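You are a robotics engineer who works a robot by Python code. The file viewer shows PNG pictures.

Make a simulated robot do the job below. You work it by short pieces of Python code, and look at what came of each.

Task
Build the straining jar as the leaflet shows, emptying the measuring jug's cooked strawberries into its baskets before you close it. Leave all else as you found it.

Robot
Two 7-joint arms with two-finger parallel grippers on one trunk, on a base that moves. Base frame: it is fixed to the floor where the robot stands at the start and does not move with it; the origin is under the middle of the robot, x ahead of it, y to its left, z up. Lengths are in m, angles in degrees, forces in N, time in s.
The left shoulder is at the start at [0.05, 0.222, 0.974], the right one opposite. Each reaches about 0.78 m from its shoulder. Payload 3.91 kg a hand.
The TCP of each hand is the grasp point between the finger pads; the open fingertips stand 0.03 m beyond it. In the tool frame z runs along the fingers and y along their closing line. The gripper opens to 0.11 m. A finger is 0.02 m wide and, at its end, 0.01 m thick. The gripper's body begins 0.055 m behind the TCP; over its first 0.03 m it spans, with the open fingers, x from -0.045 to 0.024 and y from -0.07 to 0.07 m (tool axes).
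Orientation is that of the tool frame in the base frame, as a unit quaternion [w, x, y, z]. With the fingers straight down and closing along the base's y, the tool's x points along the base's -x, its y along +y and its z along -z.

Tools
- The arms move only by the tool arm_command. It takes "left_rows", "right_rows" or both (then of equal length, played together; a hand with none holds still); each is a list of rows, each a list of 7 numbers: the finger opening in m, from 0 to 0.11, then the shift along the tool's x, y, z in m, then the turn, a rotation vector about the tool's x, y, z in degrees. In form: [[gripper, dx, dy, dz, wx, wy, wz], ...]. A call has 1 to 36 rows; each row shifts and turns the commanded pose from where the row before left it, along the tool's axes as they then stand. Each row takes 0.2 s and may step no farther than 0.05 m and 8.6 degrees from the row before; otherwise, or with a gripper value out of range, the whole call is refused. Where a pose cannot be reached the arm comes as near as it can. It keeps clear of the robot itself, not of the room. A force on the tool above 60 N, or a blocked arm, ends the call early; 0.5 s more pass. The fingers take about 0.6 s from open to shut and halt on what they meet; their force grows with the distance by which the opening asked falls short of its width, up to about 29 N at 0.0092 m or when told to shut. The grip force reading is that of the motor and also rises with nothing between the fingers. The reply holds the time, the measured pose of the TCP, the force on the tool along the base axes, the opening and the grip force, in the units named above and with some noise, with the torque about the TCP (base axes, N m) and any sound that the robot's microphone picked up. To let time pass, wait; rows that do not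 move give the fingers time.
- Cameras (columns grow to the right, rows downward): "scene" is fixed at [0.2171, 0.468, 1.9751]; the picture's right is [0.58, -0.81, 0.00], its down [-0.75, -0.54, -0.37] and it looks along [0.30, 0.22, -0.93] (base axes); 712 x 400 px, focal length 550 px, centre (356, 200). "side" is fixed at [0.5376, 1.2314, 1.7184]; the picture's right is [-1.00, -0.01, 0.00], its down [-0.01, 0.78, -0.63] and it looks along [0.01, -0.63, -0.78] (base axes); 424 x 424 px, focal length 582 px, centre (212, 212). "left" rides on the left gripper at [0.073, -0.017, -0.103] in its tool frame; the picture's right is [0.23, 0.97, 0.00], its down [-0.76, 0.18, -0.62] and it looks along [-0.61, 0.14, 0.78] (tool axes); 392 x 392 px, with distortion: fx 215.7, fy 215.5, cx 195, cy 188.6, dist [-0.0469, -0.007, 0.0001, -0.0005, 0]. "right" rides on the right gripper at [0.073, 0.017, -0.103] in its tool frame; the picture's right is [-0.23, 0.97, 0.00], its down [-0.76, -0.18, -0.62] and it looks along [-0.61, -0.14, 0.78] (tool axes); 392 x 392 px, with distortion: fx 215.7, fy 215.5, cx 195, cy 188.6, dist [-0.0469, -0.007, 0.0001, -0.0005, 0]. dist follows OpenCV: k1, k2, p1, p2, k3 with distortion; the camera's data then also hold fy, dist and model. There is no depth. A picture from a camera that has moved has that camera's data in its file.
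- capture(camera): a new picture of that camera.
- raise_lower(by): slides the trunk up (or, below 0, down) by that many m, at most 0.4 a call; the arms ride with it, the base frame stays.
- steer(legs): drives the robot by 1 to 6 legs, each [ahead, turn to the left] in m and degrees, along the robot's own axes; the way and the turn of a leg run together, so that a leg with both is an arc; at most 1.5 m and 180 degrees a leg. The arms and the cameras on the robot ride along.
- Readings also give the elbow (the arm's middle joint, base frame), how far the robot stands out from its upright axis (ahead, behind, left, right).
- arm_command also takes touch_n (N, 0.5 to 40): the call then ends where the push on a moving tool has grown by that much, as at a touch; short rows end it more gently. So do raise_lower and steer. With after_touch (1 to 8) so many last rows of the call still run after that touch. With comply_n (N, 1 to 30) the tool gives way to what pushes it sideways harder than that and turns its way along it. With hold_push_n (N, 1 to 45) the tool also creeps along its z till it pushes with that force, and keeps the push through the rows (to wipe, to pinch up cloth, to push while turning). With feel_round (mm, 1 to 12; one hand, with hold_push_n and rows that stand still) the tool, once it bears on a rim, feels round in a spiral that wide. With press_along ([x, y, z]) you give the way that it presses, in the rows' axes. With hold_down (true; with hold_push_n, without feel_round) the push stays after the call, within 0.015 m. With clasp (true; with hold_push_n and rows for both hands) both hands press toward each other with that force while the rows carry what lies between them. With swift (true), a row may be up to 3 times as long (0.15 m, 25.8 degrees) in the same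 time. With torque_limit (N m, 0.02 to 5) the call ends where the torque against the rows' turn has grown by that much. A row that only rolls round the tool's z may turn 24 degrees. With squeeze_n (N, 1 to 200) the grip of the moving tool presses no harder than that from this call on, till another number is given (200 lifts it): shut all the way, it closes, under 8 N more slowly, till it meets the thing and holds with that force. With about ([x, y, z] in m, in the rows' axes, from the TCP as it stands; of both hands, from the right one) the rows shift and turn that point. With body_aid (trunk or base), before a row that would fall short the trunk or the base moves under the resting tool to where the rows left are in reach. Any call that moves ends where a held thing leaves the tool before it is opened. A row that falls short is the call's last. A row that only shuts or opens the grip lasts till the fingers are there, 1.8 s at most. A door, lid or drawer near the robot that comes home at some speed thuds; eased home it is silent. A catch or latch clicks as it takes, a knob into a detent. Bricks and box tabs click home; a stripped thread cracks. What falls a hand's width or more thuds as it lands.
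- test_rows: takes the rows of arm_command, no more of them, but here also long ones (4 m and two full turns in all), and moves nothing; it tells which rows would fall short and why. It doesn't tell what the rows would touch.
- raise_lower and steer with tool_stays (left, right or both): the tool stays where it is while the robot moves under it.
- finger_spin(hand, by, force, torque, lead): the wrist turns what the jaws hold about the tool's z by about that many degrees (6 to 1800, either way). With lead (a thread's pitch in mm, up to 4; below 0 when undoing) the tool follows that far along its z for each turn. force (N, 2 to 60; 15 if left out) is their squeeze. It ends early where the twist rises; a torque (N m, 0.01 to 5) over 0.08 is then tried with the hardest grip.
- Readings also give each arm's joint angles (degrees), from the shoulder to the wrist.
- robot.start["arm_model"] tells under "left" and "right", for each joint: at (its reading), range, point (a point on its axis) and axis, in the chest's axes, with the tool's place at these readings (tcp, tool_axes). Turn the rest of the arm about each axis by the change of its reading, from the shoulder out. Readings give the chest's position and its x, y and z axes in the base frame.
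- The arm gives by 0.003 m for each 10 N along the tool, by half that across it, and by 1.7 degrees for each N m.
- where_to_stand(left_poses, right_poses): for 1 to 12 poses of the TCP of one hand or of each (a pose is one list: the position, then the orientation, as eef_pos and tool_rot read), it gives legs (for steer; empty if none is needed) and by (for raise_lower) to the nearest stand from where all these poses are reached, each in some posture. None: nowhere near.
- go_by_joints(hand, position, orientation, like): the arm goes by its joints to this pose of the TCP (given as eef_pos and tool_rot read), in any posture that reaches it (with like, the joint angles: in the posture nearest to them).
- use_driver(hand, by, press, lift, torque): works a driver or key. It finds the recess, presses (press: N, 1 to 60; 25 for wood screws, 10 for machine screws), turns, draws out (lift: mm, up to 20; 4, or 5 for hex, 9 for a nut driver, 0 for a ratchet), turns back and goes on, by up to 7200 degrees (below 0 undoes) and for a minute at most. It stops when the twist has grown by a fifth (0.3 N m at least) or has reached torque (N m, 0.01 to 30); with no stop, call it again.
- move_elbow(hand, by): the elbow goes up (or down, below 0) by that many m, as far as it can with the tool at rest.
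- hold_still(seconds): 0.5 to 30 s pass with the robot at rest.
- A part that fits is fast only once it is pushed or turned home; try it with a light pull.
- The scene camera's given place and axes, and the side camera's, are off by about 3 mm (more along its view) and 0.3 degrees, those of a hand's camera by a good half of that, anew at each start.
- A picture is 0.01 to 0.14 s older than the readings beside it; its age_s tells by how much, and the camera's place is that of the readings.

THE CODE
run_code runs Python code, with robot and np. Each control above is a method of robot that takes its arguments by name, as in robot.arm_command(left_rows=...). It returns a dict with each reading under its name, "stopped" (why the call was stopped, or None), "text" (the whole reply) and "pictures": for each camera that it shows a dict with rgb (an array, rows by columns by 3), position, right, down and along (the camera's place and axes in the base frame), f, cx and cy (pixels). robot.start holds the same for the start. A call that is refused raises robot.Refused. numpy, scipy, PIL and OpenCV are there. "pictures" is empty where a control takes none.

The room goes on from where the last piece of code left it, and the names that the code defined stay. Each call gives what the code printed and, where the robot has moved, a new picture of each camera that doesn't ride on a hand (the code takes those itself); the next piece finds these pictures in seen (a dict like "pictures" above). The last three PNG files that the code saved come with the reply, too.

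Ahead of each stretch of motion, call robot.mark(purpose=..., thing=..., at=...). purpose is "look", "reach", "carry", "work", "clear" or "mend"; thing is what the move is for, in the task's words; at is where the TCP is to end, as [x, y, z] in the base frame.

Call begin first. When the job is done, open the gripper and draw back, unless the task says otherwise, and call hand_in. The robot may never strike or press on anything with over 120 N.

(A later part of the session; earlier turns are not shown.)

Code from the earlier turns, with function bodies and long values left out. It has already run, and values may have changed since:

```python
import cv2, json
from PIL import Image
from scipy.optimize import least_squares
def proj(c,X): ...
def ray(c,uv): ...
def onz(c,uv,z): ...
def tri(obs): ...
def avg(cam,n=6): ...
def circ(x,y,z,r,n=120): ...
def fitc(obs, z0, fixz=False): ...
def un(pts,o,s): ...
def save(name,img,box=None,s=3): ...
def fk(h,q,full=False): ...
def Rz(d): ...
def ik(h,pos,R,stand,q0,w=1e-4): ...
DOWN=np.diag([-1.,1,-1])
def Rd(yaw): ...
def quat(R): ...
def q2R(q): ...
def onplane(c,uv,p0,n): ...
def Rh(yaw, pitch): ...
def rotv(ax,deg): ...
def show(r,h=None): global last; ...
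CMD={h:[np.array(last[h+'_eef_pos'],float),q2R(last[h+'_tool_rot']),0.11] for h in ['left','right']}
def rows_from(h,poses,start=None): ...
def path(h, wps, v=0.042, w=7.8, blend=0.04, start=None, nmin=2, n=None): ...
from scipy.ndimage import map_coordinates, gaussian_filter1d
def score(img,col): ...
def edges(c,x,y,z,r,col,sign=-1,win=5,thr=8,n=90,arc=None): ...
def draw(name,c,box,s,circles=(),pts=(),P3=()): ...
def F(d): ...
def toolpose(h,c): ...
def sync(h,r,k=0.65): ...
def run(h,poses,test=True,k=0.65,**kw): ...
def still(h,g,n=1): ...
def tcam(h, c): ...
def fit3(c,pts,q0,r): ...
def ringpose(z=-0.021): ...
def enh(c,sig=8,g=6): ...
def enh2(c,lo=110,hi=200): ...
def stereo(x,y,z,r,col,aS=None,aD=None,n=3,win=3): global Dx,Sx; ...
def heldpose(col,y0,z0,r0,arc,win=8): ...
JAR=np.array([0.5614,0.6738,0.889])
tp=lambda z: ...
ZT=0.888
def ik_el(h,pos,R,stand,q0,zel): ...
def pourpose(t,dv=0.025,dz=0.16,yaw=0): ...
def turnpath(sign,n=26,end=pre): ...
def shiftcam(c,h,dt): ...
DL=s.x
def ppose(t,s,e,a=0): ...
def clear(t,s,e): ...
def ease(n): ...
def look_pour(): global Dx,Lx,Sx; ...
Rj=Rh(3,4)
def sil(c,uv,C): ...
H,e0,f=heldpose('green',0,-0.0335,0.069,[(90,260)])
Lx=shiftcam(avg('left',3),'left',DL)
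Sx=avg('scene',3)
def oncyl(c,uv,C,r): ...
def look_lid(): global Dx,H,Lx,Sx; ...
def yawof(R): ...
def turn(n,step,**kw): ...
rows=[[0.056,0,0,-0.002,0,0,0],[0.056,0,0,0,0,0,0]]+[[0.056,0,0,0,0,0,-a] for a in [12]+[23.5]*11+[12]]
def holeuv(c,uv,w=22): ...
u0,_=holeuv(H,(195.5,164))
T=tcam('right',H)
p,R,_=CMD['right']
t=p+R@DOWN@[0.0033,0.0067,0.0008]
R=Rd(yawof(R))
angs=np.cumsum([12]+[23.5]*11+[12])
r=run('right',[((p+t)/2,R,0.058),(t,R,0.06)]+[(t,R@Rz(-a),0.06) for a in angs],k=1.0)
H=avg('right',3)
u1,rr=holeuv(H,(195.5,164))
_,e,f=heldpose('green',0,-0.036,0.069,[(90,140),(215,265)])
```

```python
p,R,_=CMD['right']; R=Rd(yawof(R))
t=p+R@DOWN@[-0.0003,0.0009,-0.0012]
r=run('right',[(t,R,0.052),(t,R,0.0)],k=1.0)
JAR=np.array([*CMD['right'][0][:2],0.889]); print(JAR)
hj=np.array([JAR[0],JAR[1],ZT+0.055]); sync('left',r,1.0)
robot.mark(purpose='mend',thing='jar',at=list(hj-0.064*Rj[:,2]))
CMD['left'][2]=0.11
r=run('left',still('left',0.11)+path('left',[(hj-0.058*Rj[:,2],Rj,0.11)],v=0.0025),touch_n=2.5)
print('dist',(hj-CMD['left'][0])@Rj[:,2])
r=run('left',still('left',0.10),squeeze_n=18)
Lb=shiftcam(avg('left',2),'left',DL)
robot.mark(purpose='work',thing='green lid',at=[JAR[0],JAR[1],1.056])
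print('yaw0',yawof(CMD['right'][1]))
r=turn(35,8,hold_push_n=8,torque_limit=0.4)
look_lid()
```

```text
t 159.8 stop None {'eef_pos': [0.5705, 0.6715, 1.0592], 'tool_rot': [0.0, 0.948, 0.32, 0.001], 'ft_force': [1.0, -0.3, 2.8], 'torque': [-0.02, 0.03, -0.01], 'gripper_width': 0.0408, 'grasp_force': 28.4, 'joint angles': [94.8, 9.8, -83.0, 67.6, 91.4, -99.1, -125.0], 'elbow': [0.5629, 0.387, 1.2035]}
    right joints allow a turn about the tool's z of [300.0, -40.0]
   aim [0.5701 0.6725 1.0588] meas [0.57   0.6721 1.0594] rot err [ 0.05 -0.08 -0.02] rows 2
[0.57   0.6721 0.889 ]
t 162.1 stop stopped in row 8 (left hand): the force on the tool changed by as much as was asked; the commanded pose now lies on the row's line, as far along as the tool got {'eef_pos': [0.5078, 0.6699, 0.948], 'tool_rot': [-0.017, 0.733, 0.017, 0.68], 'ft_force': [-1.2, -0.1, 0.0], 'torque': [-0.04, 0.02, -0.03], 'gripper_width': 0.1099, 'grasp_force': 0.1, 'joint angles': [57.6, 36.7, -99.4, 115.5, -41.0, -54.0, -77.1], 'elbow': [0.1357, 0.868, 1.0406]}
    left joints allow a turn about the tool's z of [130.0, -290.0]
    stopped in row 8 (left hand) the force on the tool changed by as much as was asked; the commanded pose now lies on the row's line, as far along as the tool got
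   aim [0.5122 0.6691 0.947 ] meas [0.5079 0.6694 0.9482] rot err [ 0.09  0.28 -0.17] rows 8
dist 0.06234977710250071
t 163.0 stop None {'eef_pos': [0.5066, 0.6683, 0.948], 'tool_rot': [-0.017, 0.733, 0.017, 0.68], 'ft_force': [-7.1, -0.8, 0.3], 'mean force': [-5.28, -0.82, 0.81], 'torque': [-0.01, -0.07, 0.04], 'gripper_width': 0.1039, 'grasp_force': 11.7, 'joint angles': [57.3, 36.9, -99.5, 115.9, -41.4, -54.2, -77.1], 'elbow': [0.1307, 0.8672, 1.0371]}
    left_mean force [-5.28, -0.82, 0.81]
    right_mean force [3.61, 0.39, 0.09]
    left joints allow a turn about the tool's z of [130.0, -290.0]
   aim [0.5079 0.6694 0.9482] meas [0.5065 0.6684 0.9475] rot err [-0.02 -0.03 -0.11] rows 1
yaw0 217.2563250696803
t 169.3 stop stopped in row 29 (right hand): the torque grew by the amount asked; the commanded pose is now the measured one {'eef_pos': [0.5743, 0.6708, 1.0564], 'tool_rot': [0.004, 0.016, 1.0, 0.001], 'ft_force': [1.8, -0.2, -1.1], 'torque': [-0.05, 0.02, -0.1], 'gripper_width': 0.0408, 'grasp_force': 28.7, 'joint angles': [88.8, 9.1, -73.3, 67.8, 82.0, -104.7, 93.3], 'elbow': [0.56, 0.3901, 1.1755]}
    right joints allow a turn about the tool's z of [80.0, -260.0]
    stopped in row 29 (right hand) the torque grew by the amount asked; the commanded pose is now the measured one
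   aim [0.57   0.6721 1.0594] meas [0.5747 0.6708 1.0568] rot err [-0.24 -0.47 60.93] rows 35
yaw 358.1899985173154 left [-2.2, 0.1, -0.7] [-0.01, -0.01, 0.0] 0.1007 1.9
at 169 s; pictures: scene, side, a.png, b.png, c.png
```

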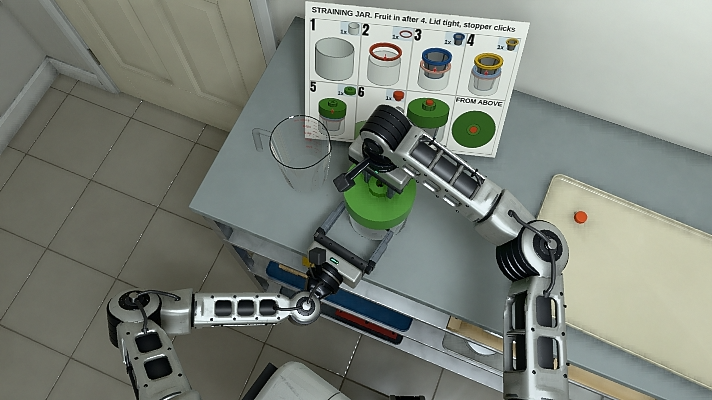

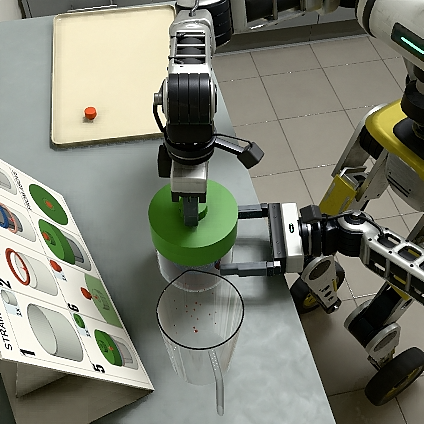

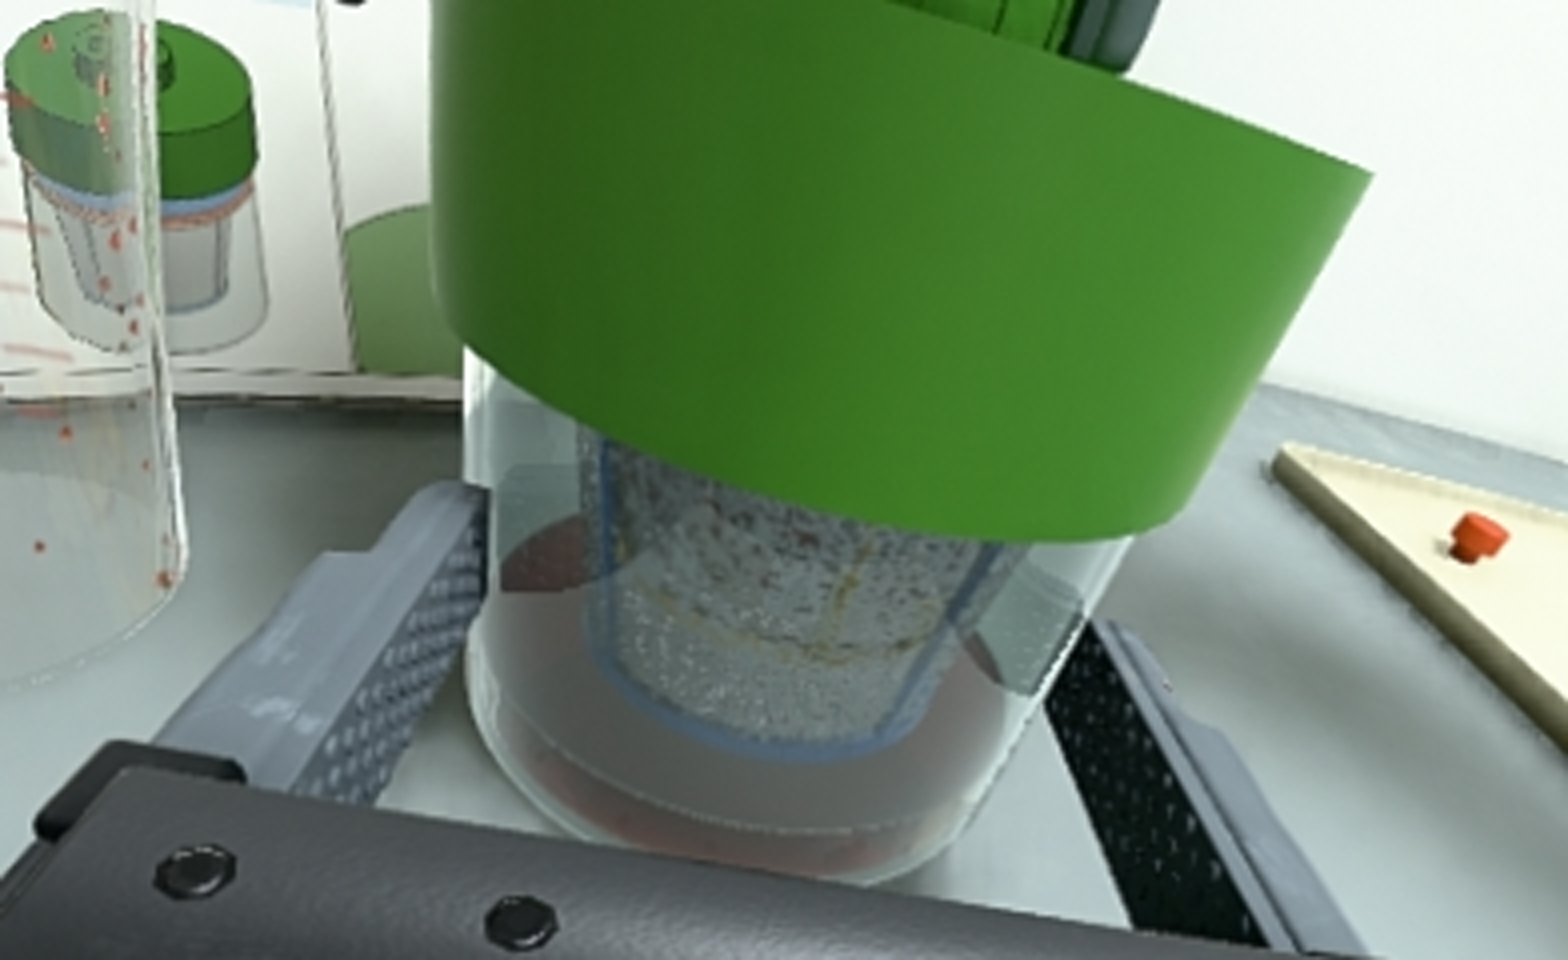

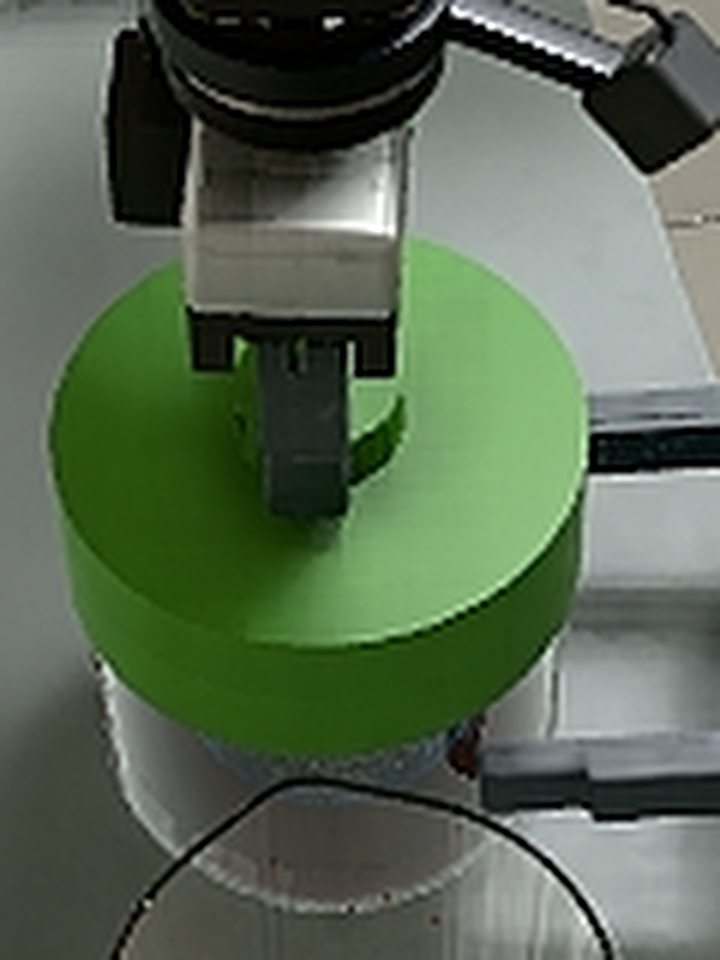

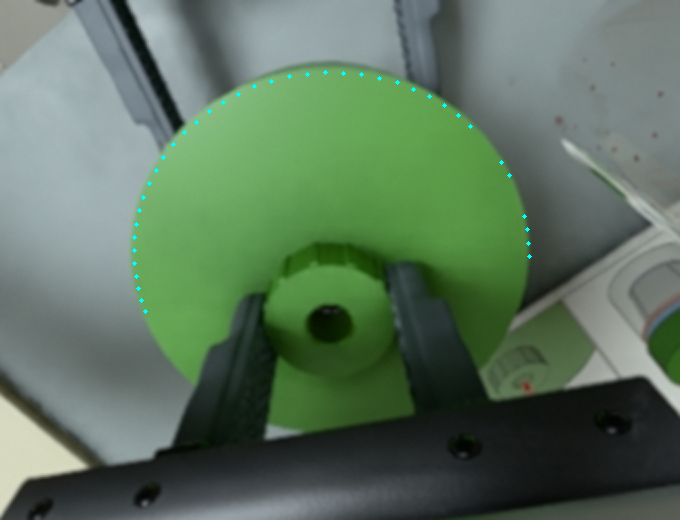

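```python
sync('left',last,1.0); Lb=Lx; Hb=H
r=run('left',still('left',0.094))
print('yaw0',yawof(CMD['right'][1]))
p,R,_=CMD['right']
r=run('right',[(p,R,0.0)]*4+[(p,R@Rz(1.5*(k+1)),0.0) for k in range(6)],k=1.0,hold_push_n=22,torque_limit=1.1)
print('yaw',yawof(CMD['right'][1]),'left',r['left_ft_force'],r['left_torque'],r['left_gripper_width'],r['left_grasp_force'])
look_lid()
```

```text
t 169.6 stop None {'eef_pos': [0.5035, 0.6679, 0.948], 'tool_rot': [-0.011, 0.733, 0.013, 0.68], 'ft_force': [-6.3, -0.9, 0.1], 'mean force': [-4.22, 0.33, 0.09], 'torque': [0.03, -0.05, -0.08], 'gripper_width': 0.096, 'grasp_force': 5.2, 'joint angles': [57.2, 37.6, -99.7, 116.3, -42.0, -53.2, -76.6], 'elbow': [0.1277, 0.8689, 1.0371]}
    left_mean force [-4.22, 0.33, 0.09]
    right_mean force [3.7, -0.21, 0.01]
    left joints allow a turn about the tool's z of [130.0, -290.0]
   aim [0.5036 0.6678 0.9471] meas [0.5028 0.6681 0.9472] rot err [-0.07  0.07 -0.14] rows 1
yaw0 358.1899985173154
t 172.9 stop None {'eef_pos': [0.575, 0.6704, 1.0552], 'tool_rot': [0.011, 0.079, 0.997, 0.002], 'ft_force': [5.1, -4.4, 21.5], 'torque': [-0.28, -0.12, 0.72], 'gripper_width': 0.0408, 'grasp_force': 28.8, 'joint angles': [88.4, 9.0, -72.9, 67.9, 80.7, -104.9, 100.3], 'elbow': [0.5609, 0.3903, 1.1744]}
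    right joints allow a turn about the tool's z of [70.0, -270.0]
   aim [0.5747 0.6708 1.0568] meas [0.5759 0.6702 1.0554] rot err [-0.04 -0.79  1.84] rows 10
yaw 351.024880386544 left [-5.1, 0.5, -0.6] [0.04, -0.03, -0.07] 0.0961 4.8
at 173 s; pictures: scene, side, a.png, b.png, c.png
```

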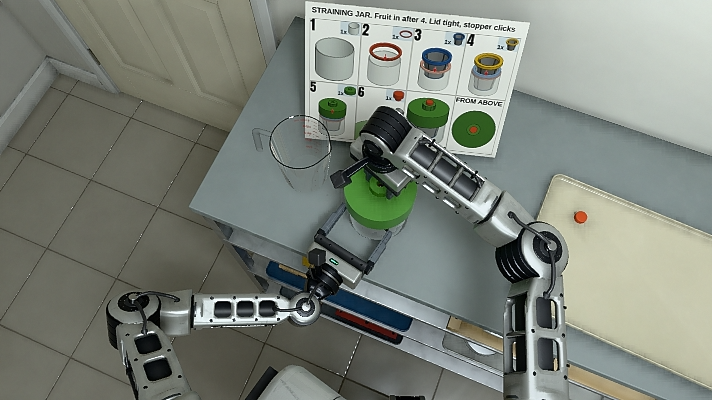

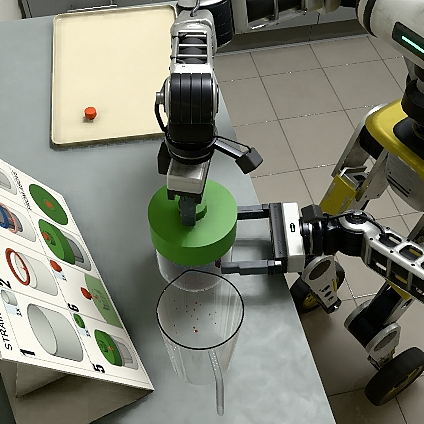

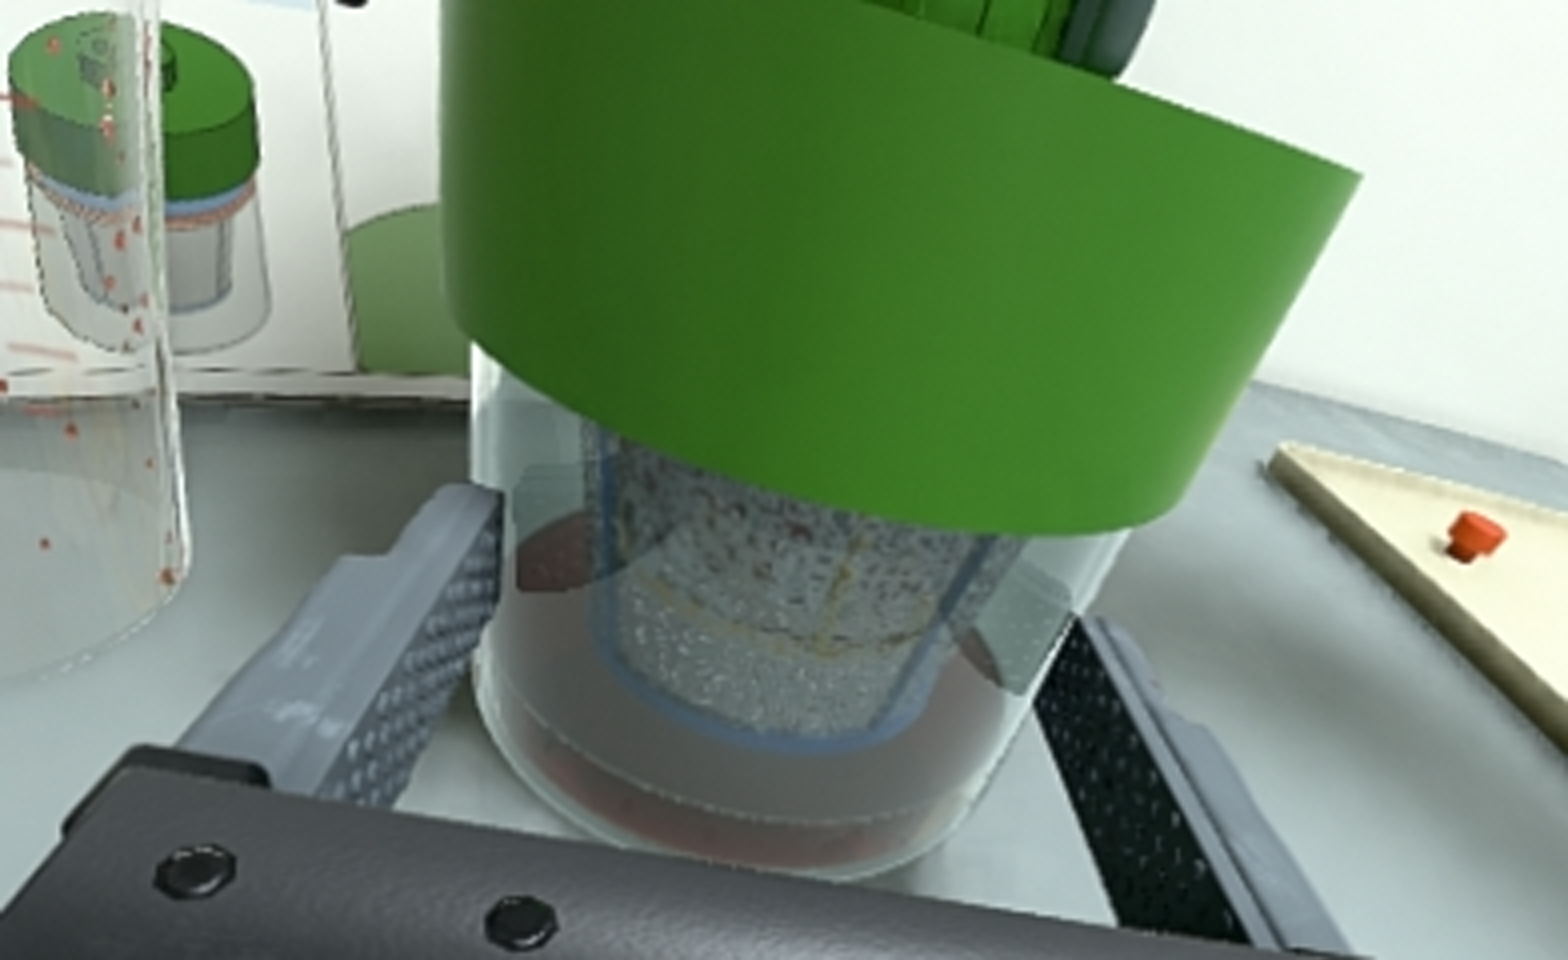

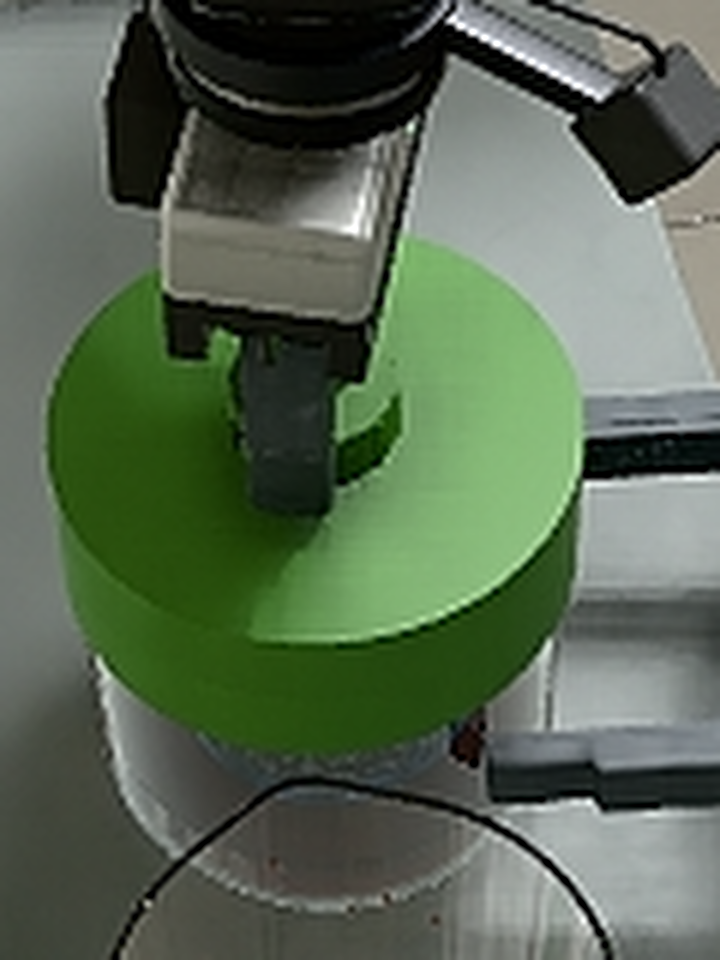

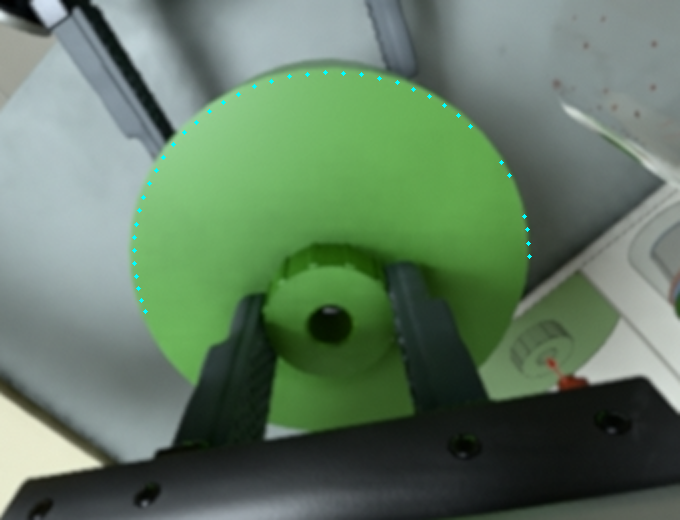

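```python
Lb2,Hb2,Db2,Sb2=Lx,H,avg('side',4),Sx
p,R,_=CMD['right']
r=run('right',[(p,R@Rz(2.0*(k+1)),0.0) for k in range(7)],k=1.0,hold_push_n=28,torque_limit=0.5)
print('yaw',yawof(CMD['right'][1]),'left',r['left_ft_force'],r['left_torque'],r['left_gripper_width'],r['left_grasp_force'])
look_lid(); Dx=avg('side',4)
save('a.png',np.vstack([Lb2['rgb'][0:200,130:310],Lx['rgb'][0:200,130:310]]).reshape(2,200,180,3).transpose(1,0,2,3).reshape(200,360,3),None,4)
save('b.png',np.hstack([Db2['rgb'][225:300,150:245],Dx['rgb'][225:300,150:245]]),None,8)
save('c.png',np.hstack([Hb2['rgb'][110:200,140:250],H['rgb'][110:200,140:250]]),None,6)
```

```text
t 175.3 stop stopped in row 7 (left hand): the held thing left the tool; the commanded pose is now the measured one {'eef_pos': [0.5772, 0.6713, 1.0562], 'tool_rot': [0.01, 0.199, 0.98, -0.001], 'ft_force': [1.5, -1.3, 1.7], 'torque': [0.02, 0.2, 0.11], 'gripper_width': 0.0407, 'grasp_force': 28.4, 'joint angles': [88.0, 8.6, -71.8, 67.3, 79.9, -106.1, 114.1], 'elbow': [0.5599, 0.3945, 1.1707]}
    right joints allow a turn about the tool's z of [60.0, -280.0]
    stopped in row 7 (left hand) the held thing left the tool; the commanded pose is now the measured one
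   aim [0.5759 0.6702 1.0554] meas [0.5771 0.6708 1.056 ] rot err [-0.46  0.23 -0.05] rows 7
yaw 336.98178033151675 left [-1.5, 0.8, 0.1] [-0.05, 0.04, 0.07] 0.0936 0.3
at 175 s; pictures: scene, side, a.png, b.png, c.png
```

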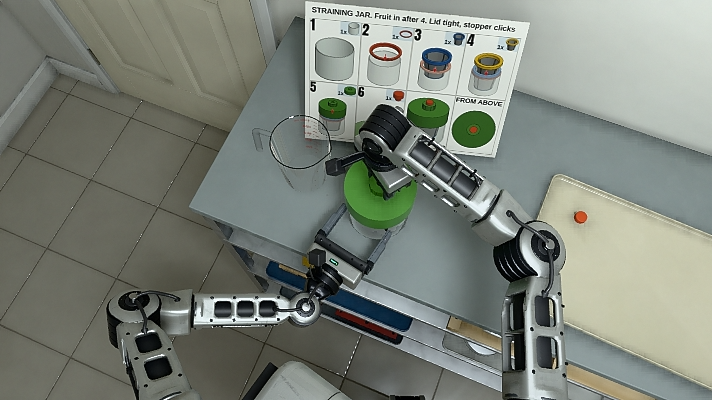

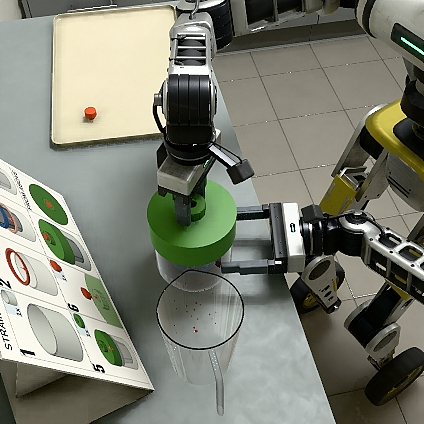

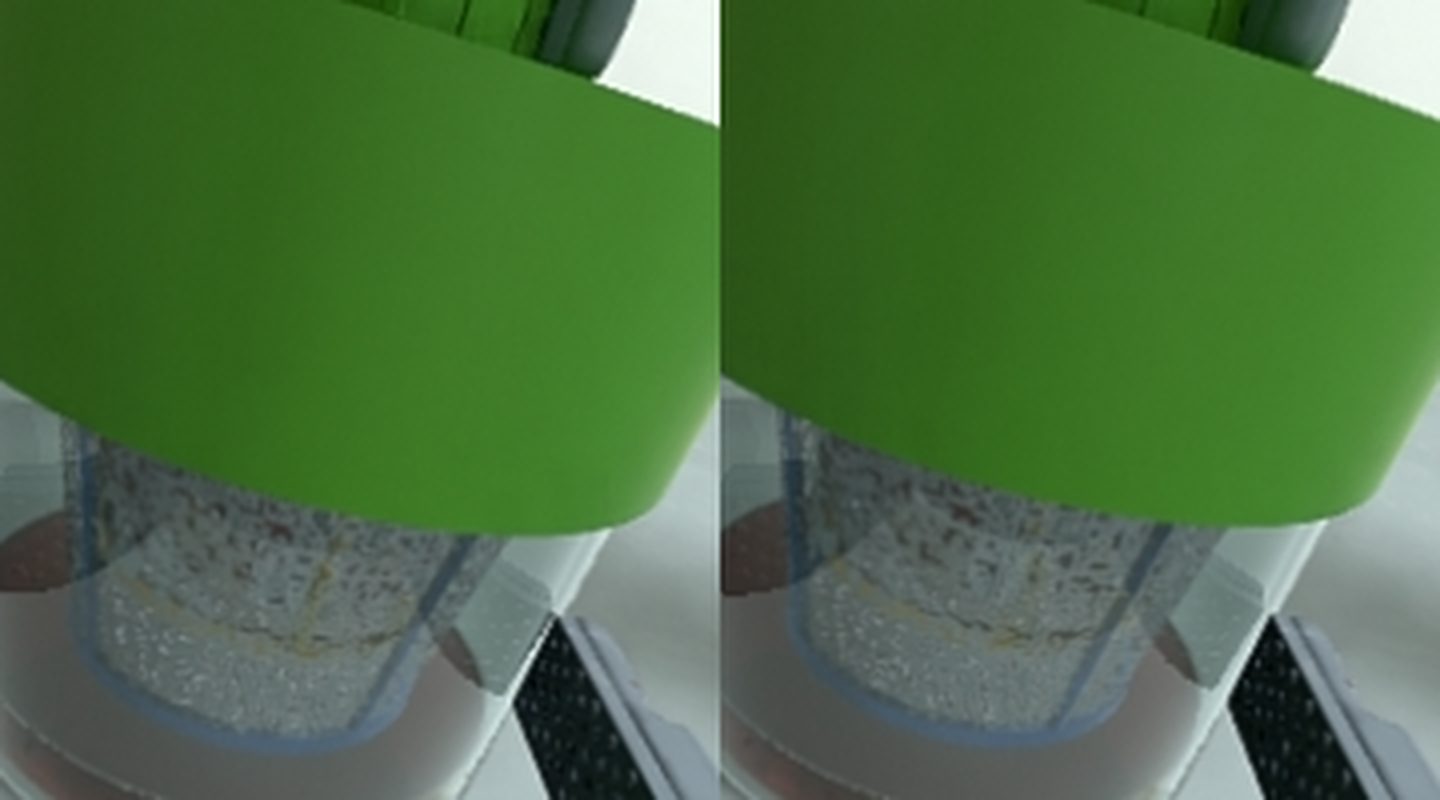

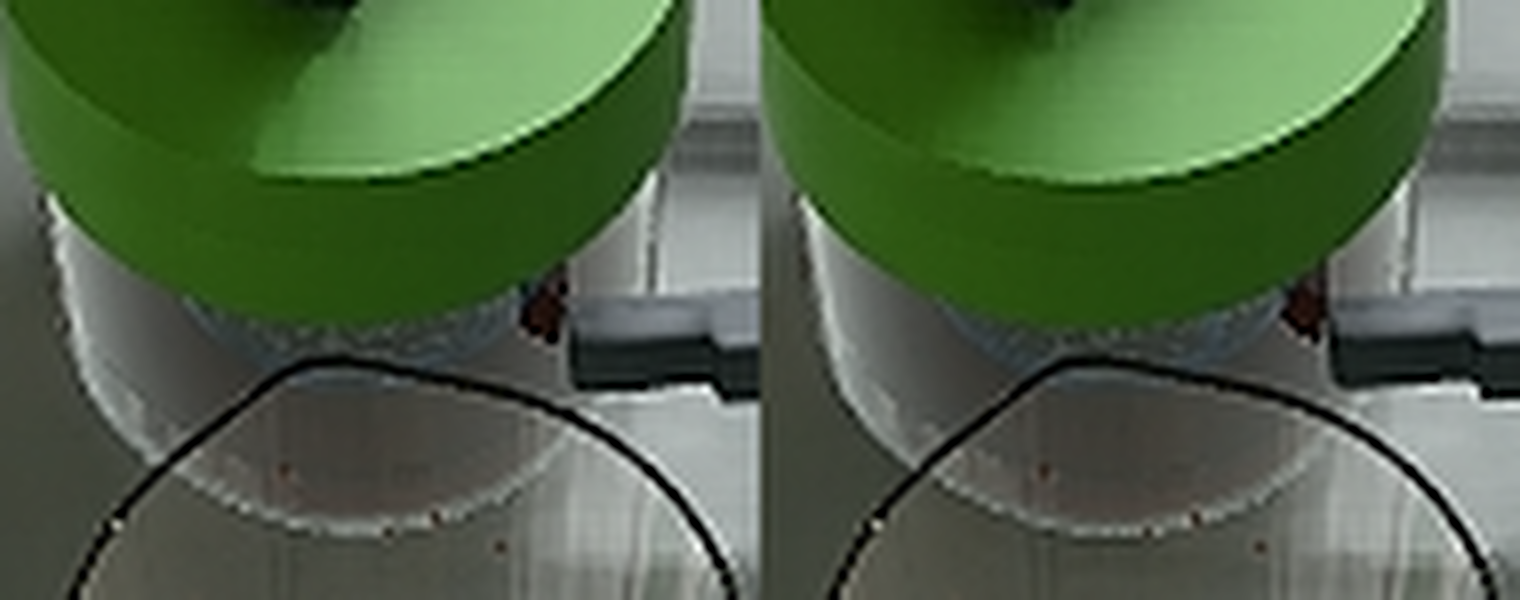

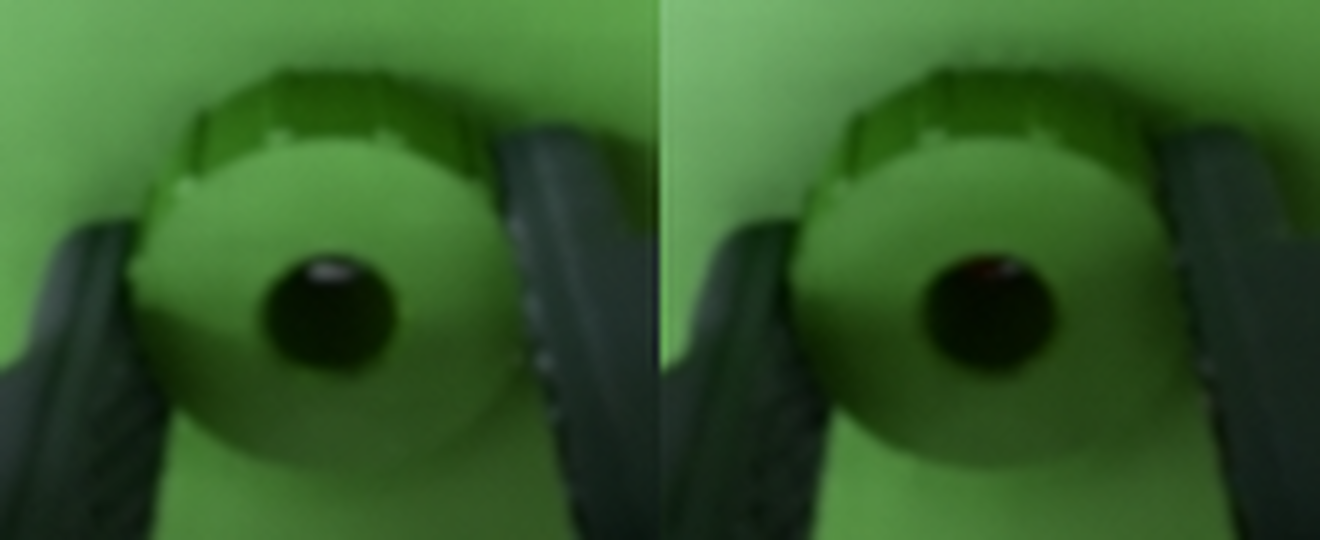

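```python
def unwrap(c,C,rfun,z0,z1,a0=110,a1=250):
    A,Z=np.meshgrid(np.radians(np.arange(a0,a1,0.1)),np.arange(z1,z0,-0.0002))
    X=np.stack([C[0]+rfun(Z)*np.cos(A),C[1]+rfun(Z)*np.sin(A),Z],-1); uv=proj(c,X.reshape(-1,3)).reshape(*A.shape,2).astype(np.float32)
    im=cv2.remap(c['rgb'],uv[...,0]-.5,uv[...,1]-.5,cv2.INTER_CUBIC).astype(float)
    m=im.mean(2,keepdims=True); return np.clip(m*1.2+(im-m)*3,0,255).astype(np.uint8)
ims=[]
for c in (Lb,Lb2,Lx):
    e=edges(c,0.576,0.6705,0.976,0.0695,'green',1,6,arc=[(125,235)],n=180,thr=3)+edges(c,0.576,0.6705,0.976,0.0695,'green',-1,6,arc=[(125,235)],n=180,thr=6)
    O=c['position'];Dd=np.array([ray(c,q) for q in e])
    s=least_squares(lambda q:np.hypot(*((O+Dd*((q[2]-O[2])/Dd[:,2])[:,None])[:,:2]-q[:2]).T)-0.0695,[0.576,0.6705,0.976],loss='cauchy',f_scale=0.0005)
    print(s.x,len(e),np.median(abs(s.fun)))
    ims.append(unwrap(c,s.x+[0,-0.001,0],lambda z:0.041+(z-0.908)*0.11,0.905,0.965))
Image.fromarray(np.vstack(ims)).save('a.png')
for im in ims:
    a=im[60:200].astype(float); b=gaussian_filter1d((a[...,2]-a[...,0]).mean(0),12)
    print('blue ribs',110+b[:600].argmax()/10,110+(900+b[900:].argmax())/10,'yellow',110+(600+b[600:1100].argmin())/10)
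```

```text
[0.5769 0.6692 0.9762] 54 8.070414685433513e-05
[0.5781 0.6691 0.9752] 54 6.675427780573895e-05
[0.5794 0.6694 0.9765] 54 8.61954271857146e-05
blue ribs 129.0 223.8 yellow 189.8
blue ribs 126.2 221.6 yellow 189.0
blue ribs 121.1 214.1 yellow 188.4
at 175 s; pictures: a.png
```

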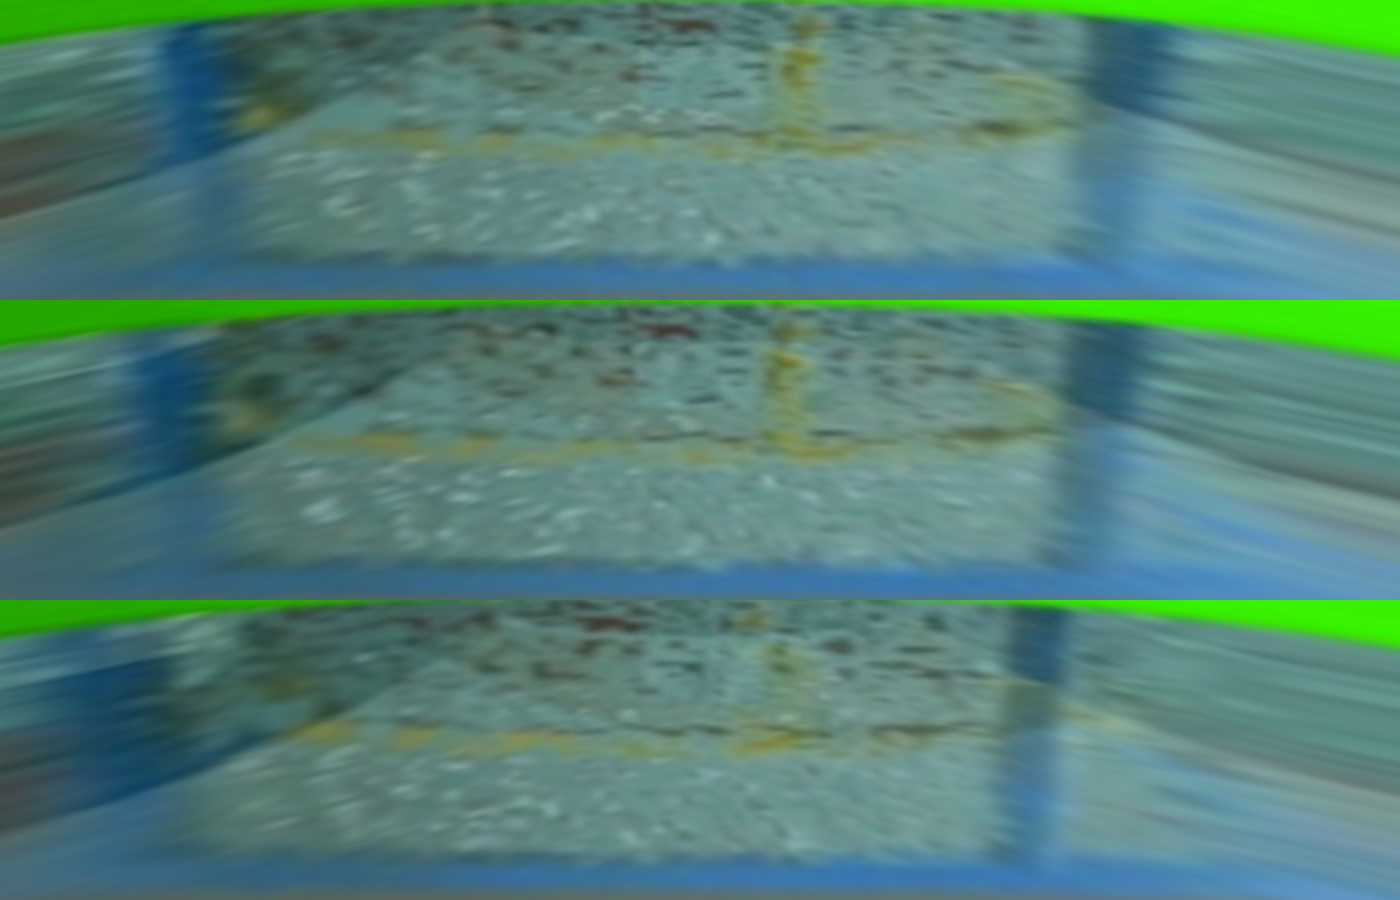

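```python
sync('left',last,1.0); p,R,_=CMD['left']
robot.mark(purpose='clear',thing='jar',at=[0.385,0.70,1.02])
r=run('left',path('left',[(p-0.04*Rj[:,2],Rj,0.11),((0.385,0.70,1.02),Rh(-4,2),0.11)],v=0.03,blend=0.02))
sync('right',r,1.0); p,R,_=CMD['right']; print(p)
robot.mark(purpose='work',thing='green lid',at=list(p))
r=run('right',[(p+[0,0,0.0015],R,0),(p+[0,0,0.003],R,0)]+[(p+[0,0,0.003],R,0)]*2,k=1.0)
Lx=shiftcam(avg('left',2),'left',DL); save('a.png',Lx['rgb'],(100,0,300,170),6)
```

```text
t 177.2 stop None {'eef_pos': [0.3847, 0.6998, 1.02], 'tool_rot': [0.025, 0.718, -0.026, 0.695], 'ft_force': [0.2, 0.3, -0.4], 'torque': [0.02, 0.02, -0.01], 'gripper_width': 0.1098, 'grasp_force': 0.0, 'joint angles': [58.8, 68.1, -99.7, 141.5, -50.8, -42.1, -71.9], 'elbow': [-0.008, 0.8988, 1.1058]}
    left joints allow a turn about the tool's z of [120.0, -360.0]
   aim [0.385 0.7   1.02 ] meas [0.3847 0.7004 1.0197] rot err [ 0.01 -0.1  -0.12] rows 7
[0.5772 0.6708 1.056 ]
t 178.4 stop None {'eef_pos': [0.5773, 0.6713, 1.0563], 'tool_rot': [0.01, 0.199, 0.98, -0.002], 'ft_force': [-0.7, 0.1, -0.3], 'mean force': [-0.44, 0.02, 0.07], 'torque': [0.05, 0.01, 0.06], 'gripper_width': 0.0407, 'grasp_force': 28.4, 'joint angles': [89.9, 9.1, -75.0, 67.3, 83.0, -104.2, 114.4], 'elbow': [0.5633, 0.3891, 1.1805]}
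    left_mean force [-0.08, -0.08, 0.07]
    right_mean force [-0.44, 0.02, 0.07]
    right joints allow a turn about the tool's z of [60.0, -280.0]
   aim [0.5772 0.6708 1.059 ] meas [0.5772 0.6708 1.0561] rot err [-0.06  0.01 -0.01] rows 4
at 178 s; pictures: scene, side, a.png
```

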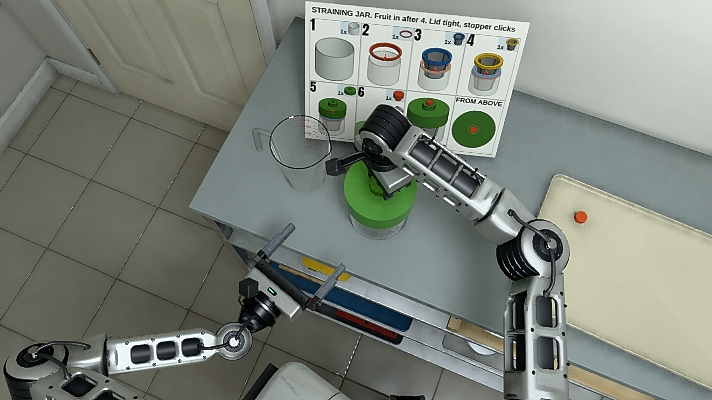

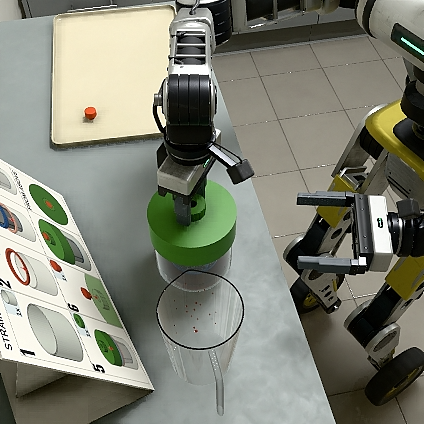

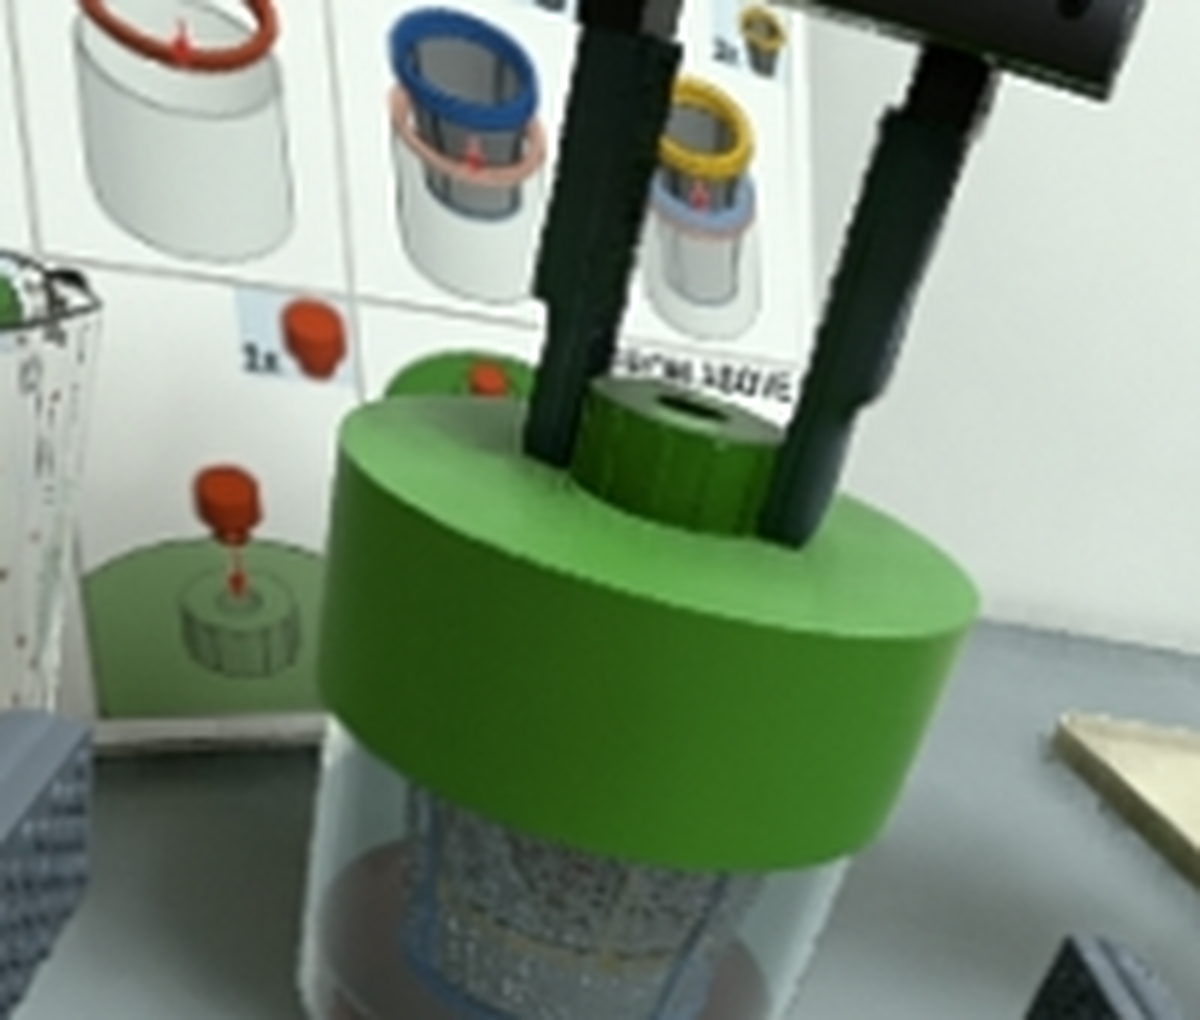

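```python
p,R,_=CMD['right']
r=run('right',[(p+[0,0,0.001*k],R,0) for k in range(1,8)],k=1.0,touch_n=4.5)
Lx=shiftcam(avg('left',2),'left',DL); save('a.png',Lx['rgb'],(100,0,300,220),5)
```

```text
t 179.7 stop stopped in row 4 (right hand): the force on the tool changed by as much as was asked; the commanded pose now lies on the row's line, as far along as the tool got {'eef_pos': [0.5776, 0.6712, 1.0563], 'tool_rot': [0.009, 0.202, 0.979, -0.001], 'ft_force': [0.7, -0.3, -1.1], 'torque': [-0.04, 0.08, -0.04], 'gripper_width': 0.0407, 'grasp_force': 28.5, 'joint angles': [89.9, 9.1, -74.9, 67.3, 82.8, -104.3, 114.5], 'elbow': [0.5633, 0.3891, 1.1805]}
    right joints allow a turn about the tool's z of [60.0, -280.0]
    stopped in row 4 (right hand) the force on the tool changed by as much as was asked; the commanded pose now lies on the row's line, as far along as the tool got
   aim [0.5772 0.6708 1.0631] meas [0.5775 0.6707 1.0561] rot err [ 0.07  0.04 -0.24] rows 7
at 180 s; pictures: scene, side, a.png
```

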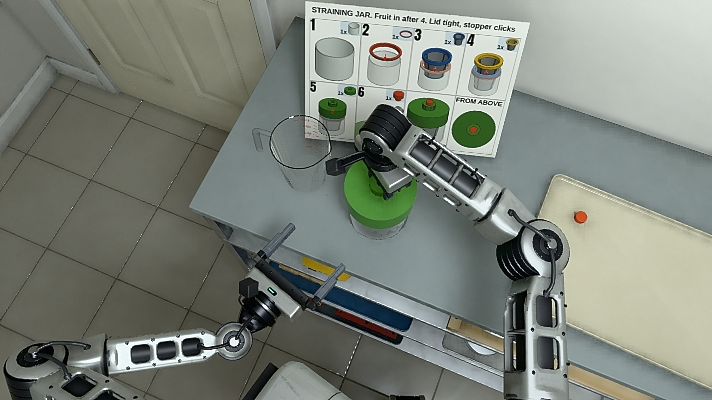

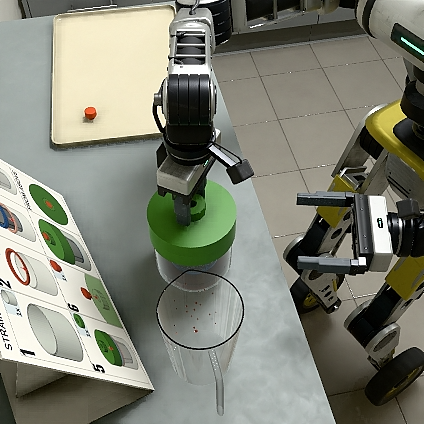

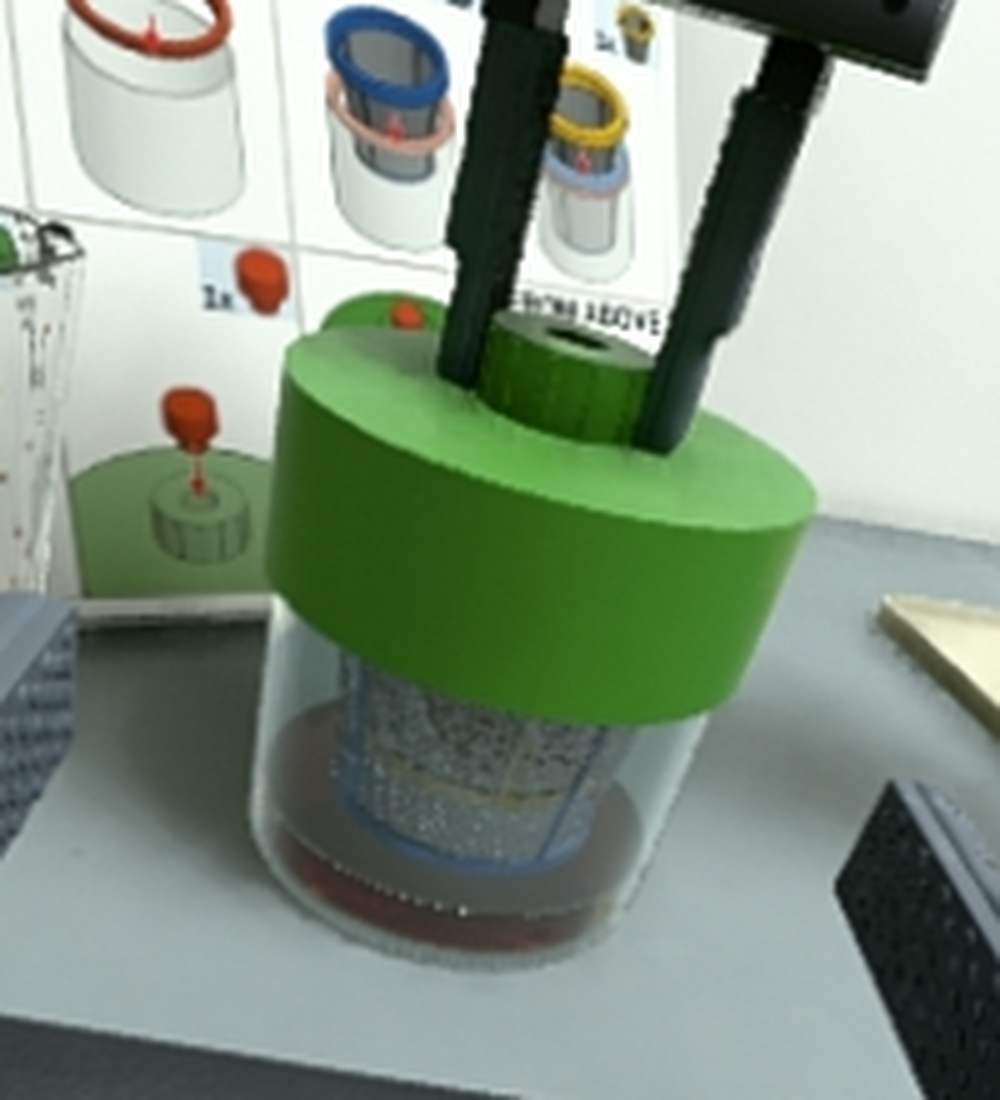

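```python
p,R,_=CMD['right']
robot.mark(purpose='clear',thing='green lid',at=[p[0],p[1],1.11])
r=run('right',still('right',0.058),k=1.0)
Hk=avg('right',3); uk,rr=holeuv(Hk,(195,162)); print('hole',onz(Hk,uk,1.0395))
STP=np.array([0.8003,0.3187,0.913])
robot.mark(purpose='reach',thing='red stopper',at=[STP[0],STP[1],0.935])
r=run('right',path('right',[((p[0],p[1],1.115),Rd(340),0.058),((0.64,0.57,1.10),Rd(348),0.052),((STP[0],STP[1],0.995),Rd(0),0.044),((STP[0],STP[1],0.962),Rd(0),0.044)],blend=0.03))
H10=avg('right',3); Lx=shiftcam(avg('left',3),'left',DL);Dx=avg('side',3);Sx=avg('scene',3)
Lk,Dk,Sk=Lx,Dx,Sx
draw('a.png',H10,(120,60,270,210),7,[(*STP,0.012)])
save('b.png',Dx['rgb'],(60,70,130,135),12)
save('c.png',np.hstack([Dx['rgb'][170:250,150:235],Sx['rgb'][155:235,340:420],Lx['rgb'][30:110,175:255]]),None,6)
```

```text
t 180.8 stop None {'eef_pos': [0.5769, 0.6709, 1.0563], 'tool_rot': [0.009, 0.202, 0.979, -0.001], 'ft_force': [-0.4, 0.0, 1.1], 'mean force': [-0.12, -0.05, -0.59], 'torque': [-0.01, 0.04, -0.03], 'gripper_width': 0.0576, 'grasp_force': 0.1, 'joint angles': [89.8, 9.1, -74.8, 67.5, 82.9, -104.3, 114.6], 'elbow': [0.5633, 0.3891, 1.1805]}
    left_mean force [0.02, 0.02, -0.19]
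    right_mean force [-0.12, -0.05, -0.59]
    right joints allow a turn about the tool's z of [60.0, -280.0]
   aim [0.5775 0.6707 1.0561] meas [0.5768 0.6703 1.056 ] rot err [0.01 0.01 0.  ] rows 1
hole [0.5764 0.671  1.0395]
t 184.2 stop None {'eef_pos': [0.7987, 0.3192, 0.963], 'tool_rot': [0.001, -0.002, 1.0, -0.002], 'ft_force': [0.1, 0.8, 0.2], 'torque': [0.02, 0.02, -0.01], 'gripper_width': 0.0446, 'grasp_force': 0.1, 'joint angles': [83.2, 59.5, -83.3, 68.7, 86.2, -89.6, 43.0], 'elbow': [0.5763, 0.1353, 1.1573]}
    right joints allow a turn about the tool's z of [130.0, -210.0]
   aim [0.8003 0.3187 0.962 ] meas [0.8    0.3191 0.9632] rot err [-0.21 -0.14  0.12] rows 15
at 184 s; pictures: scene, side, a.png, b.png, c.png
```

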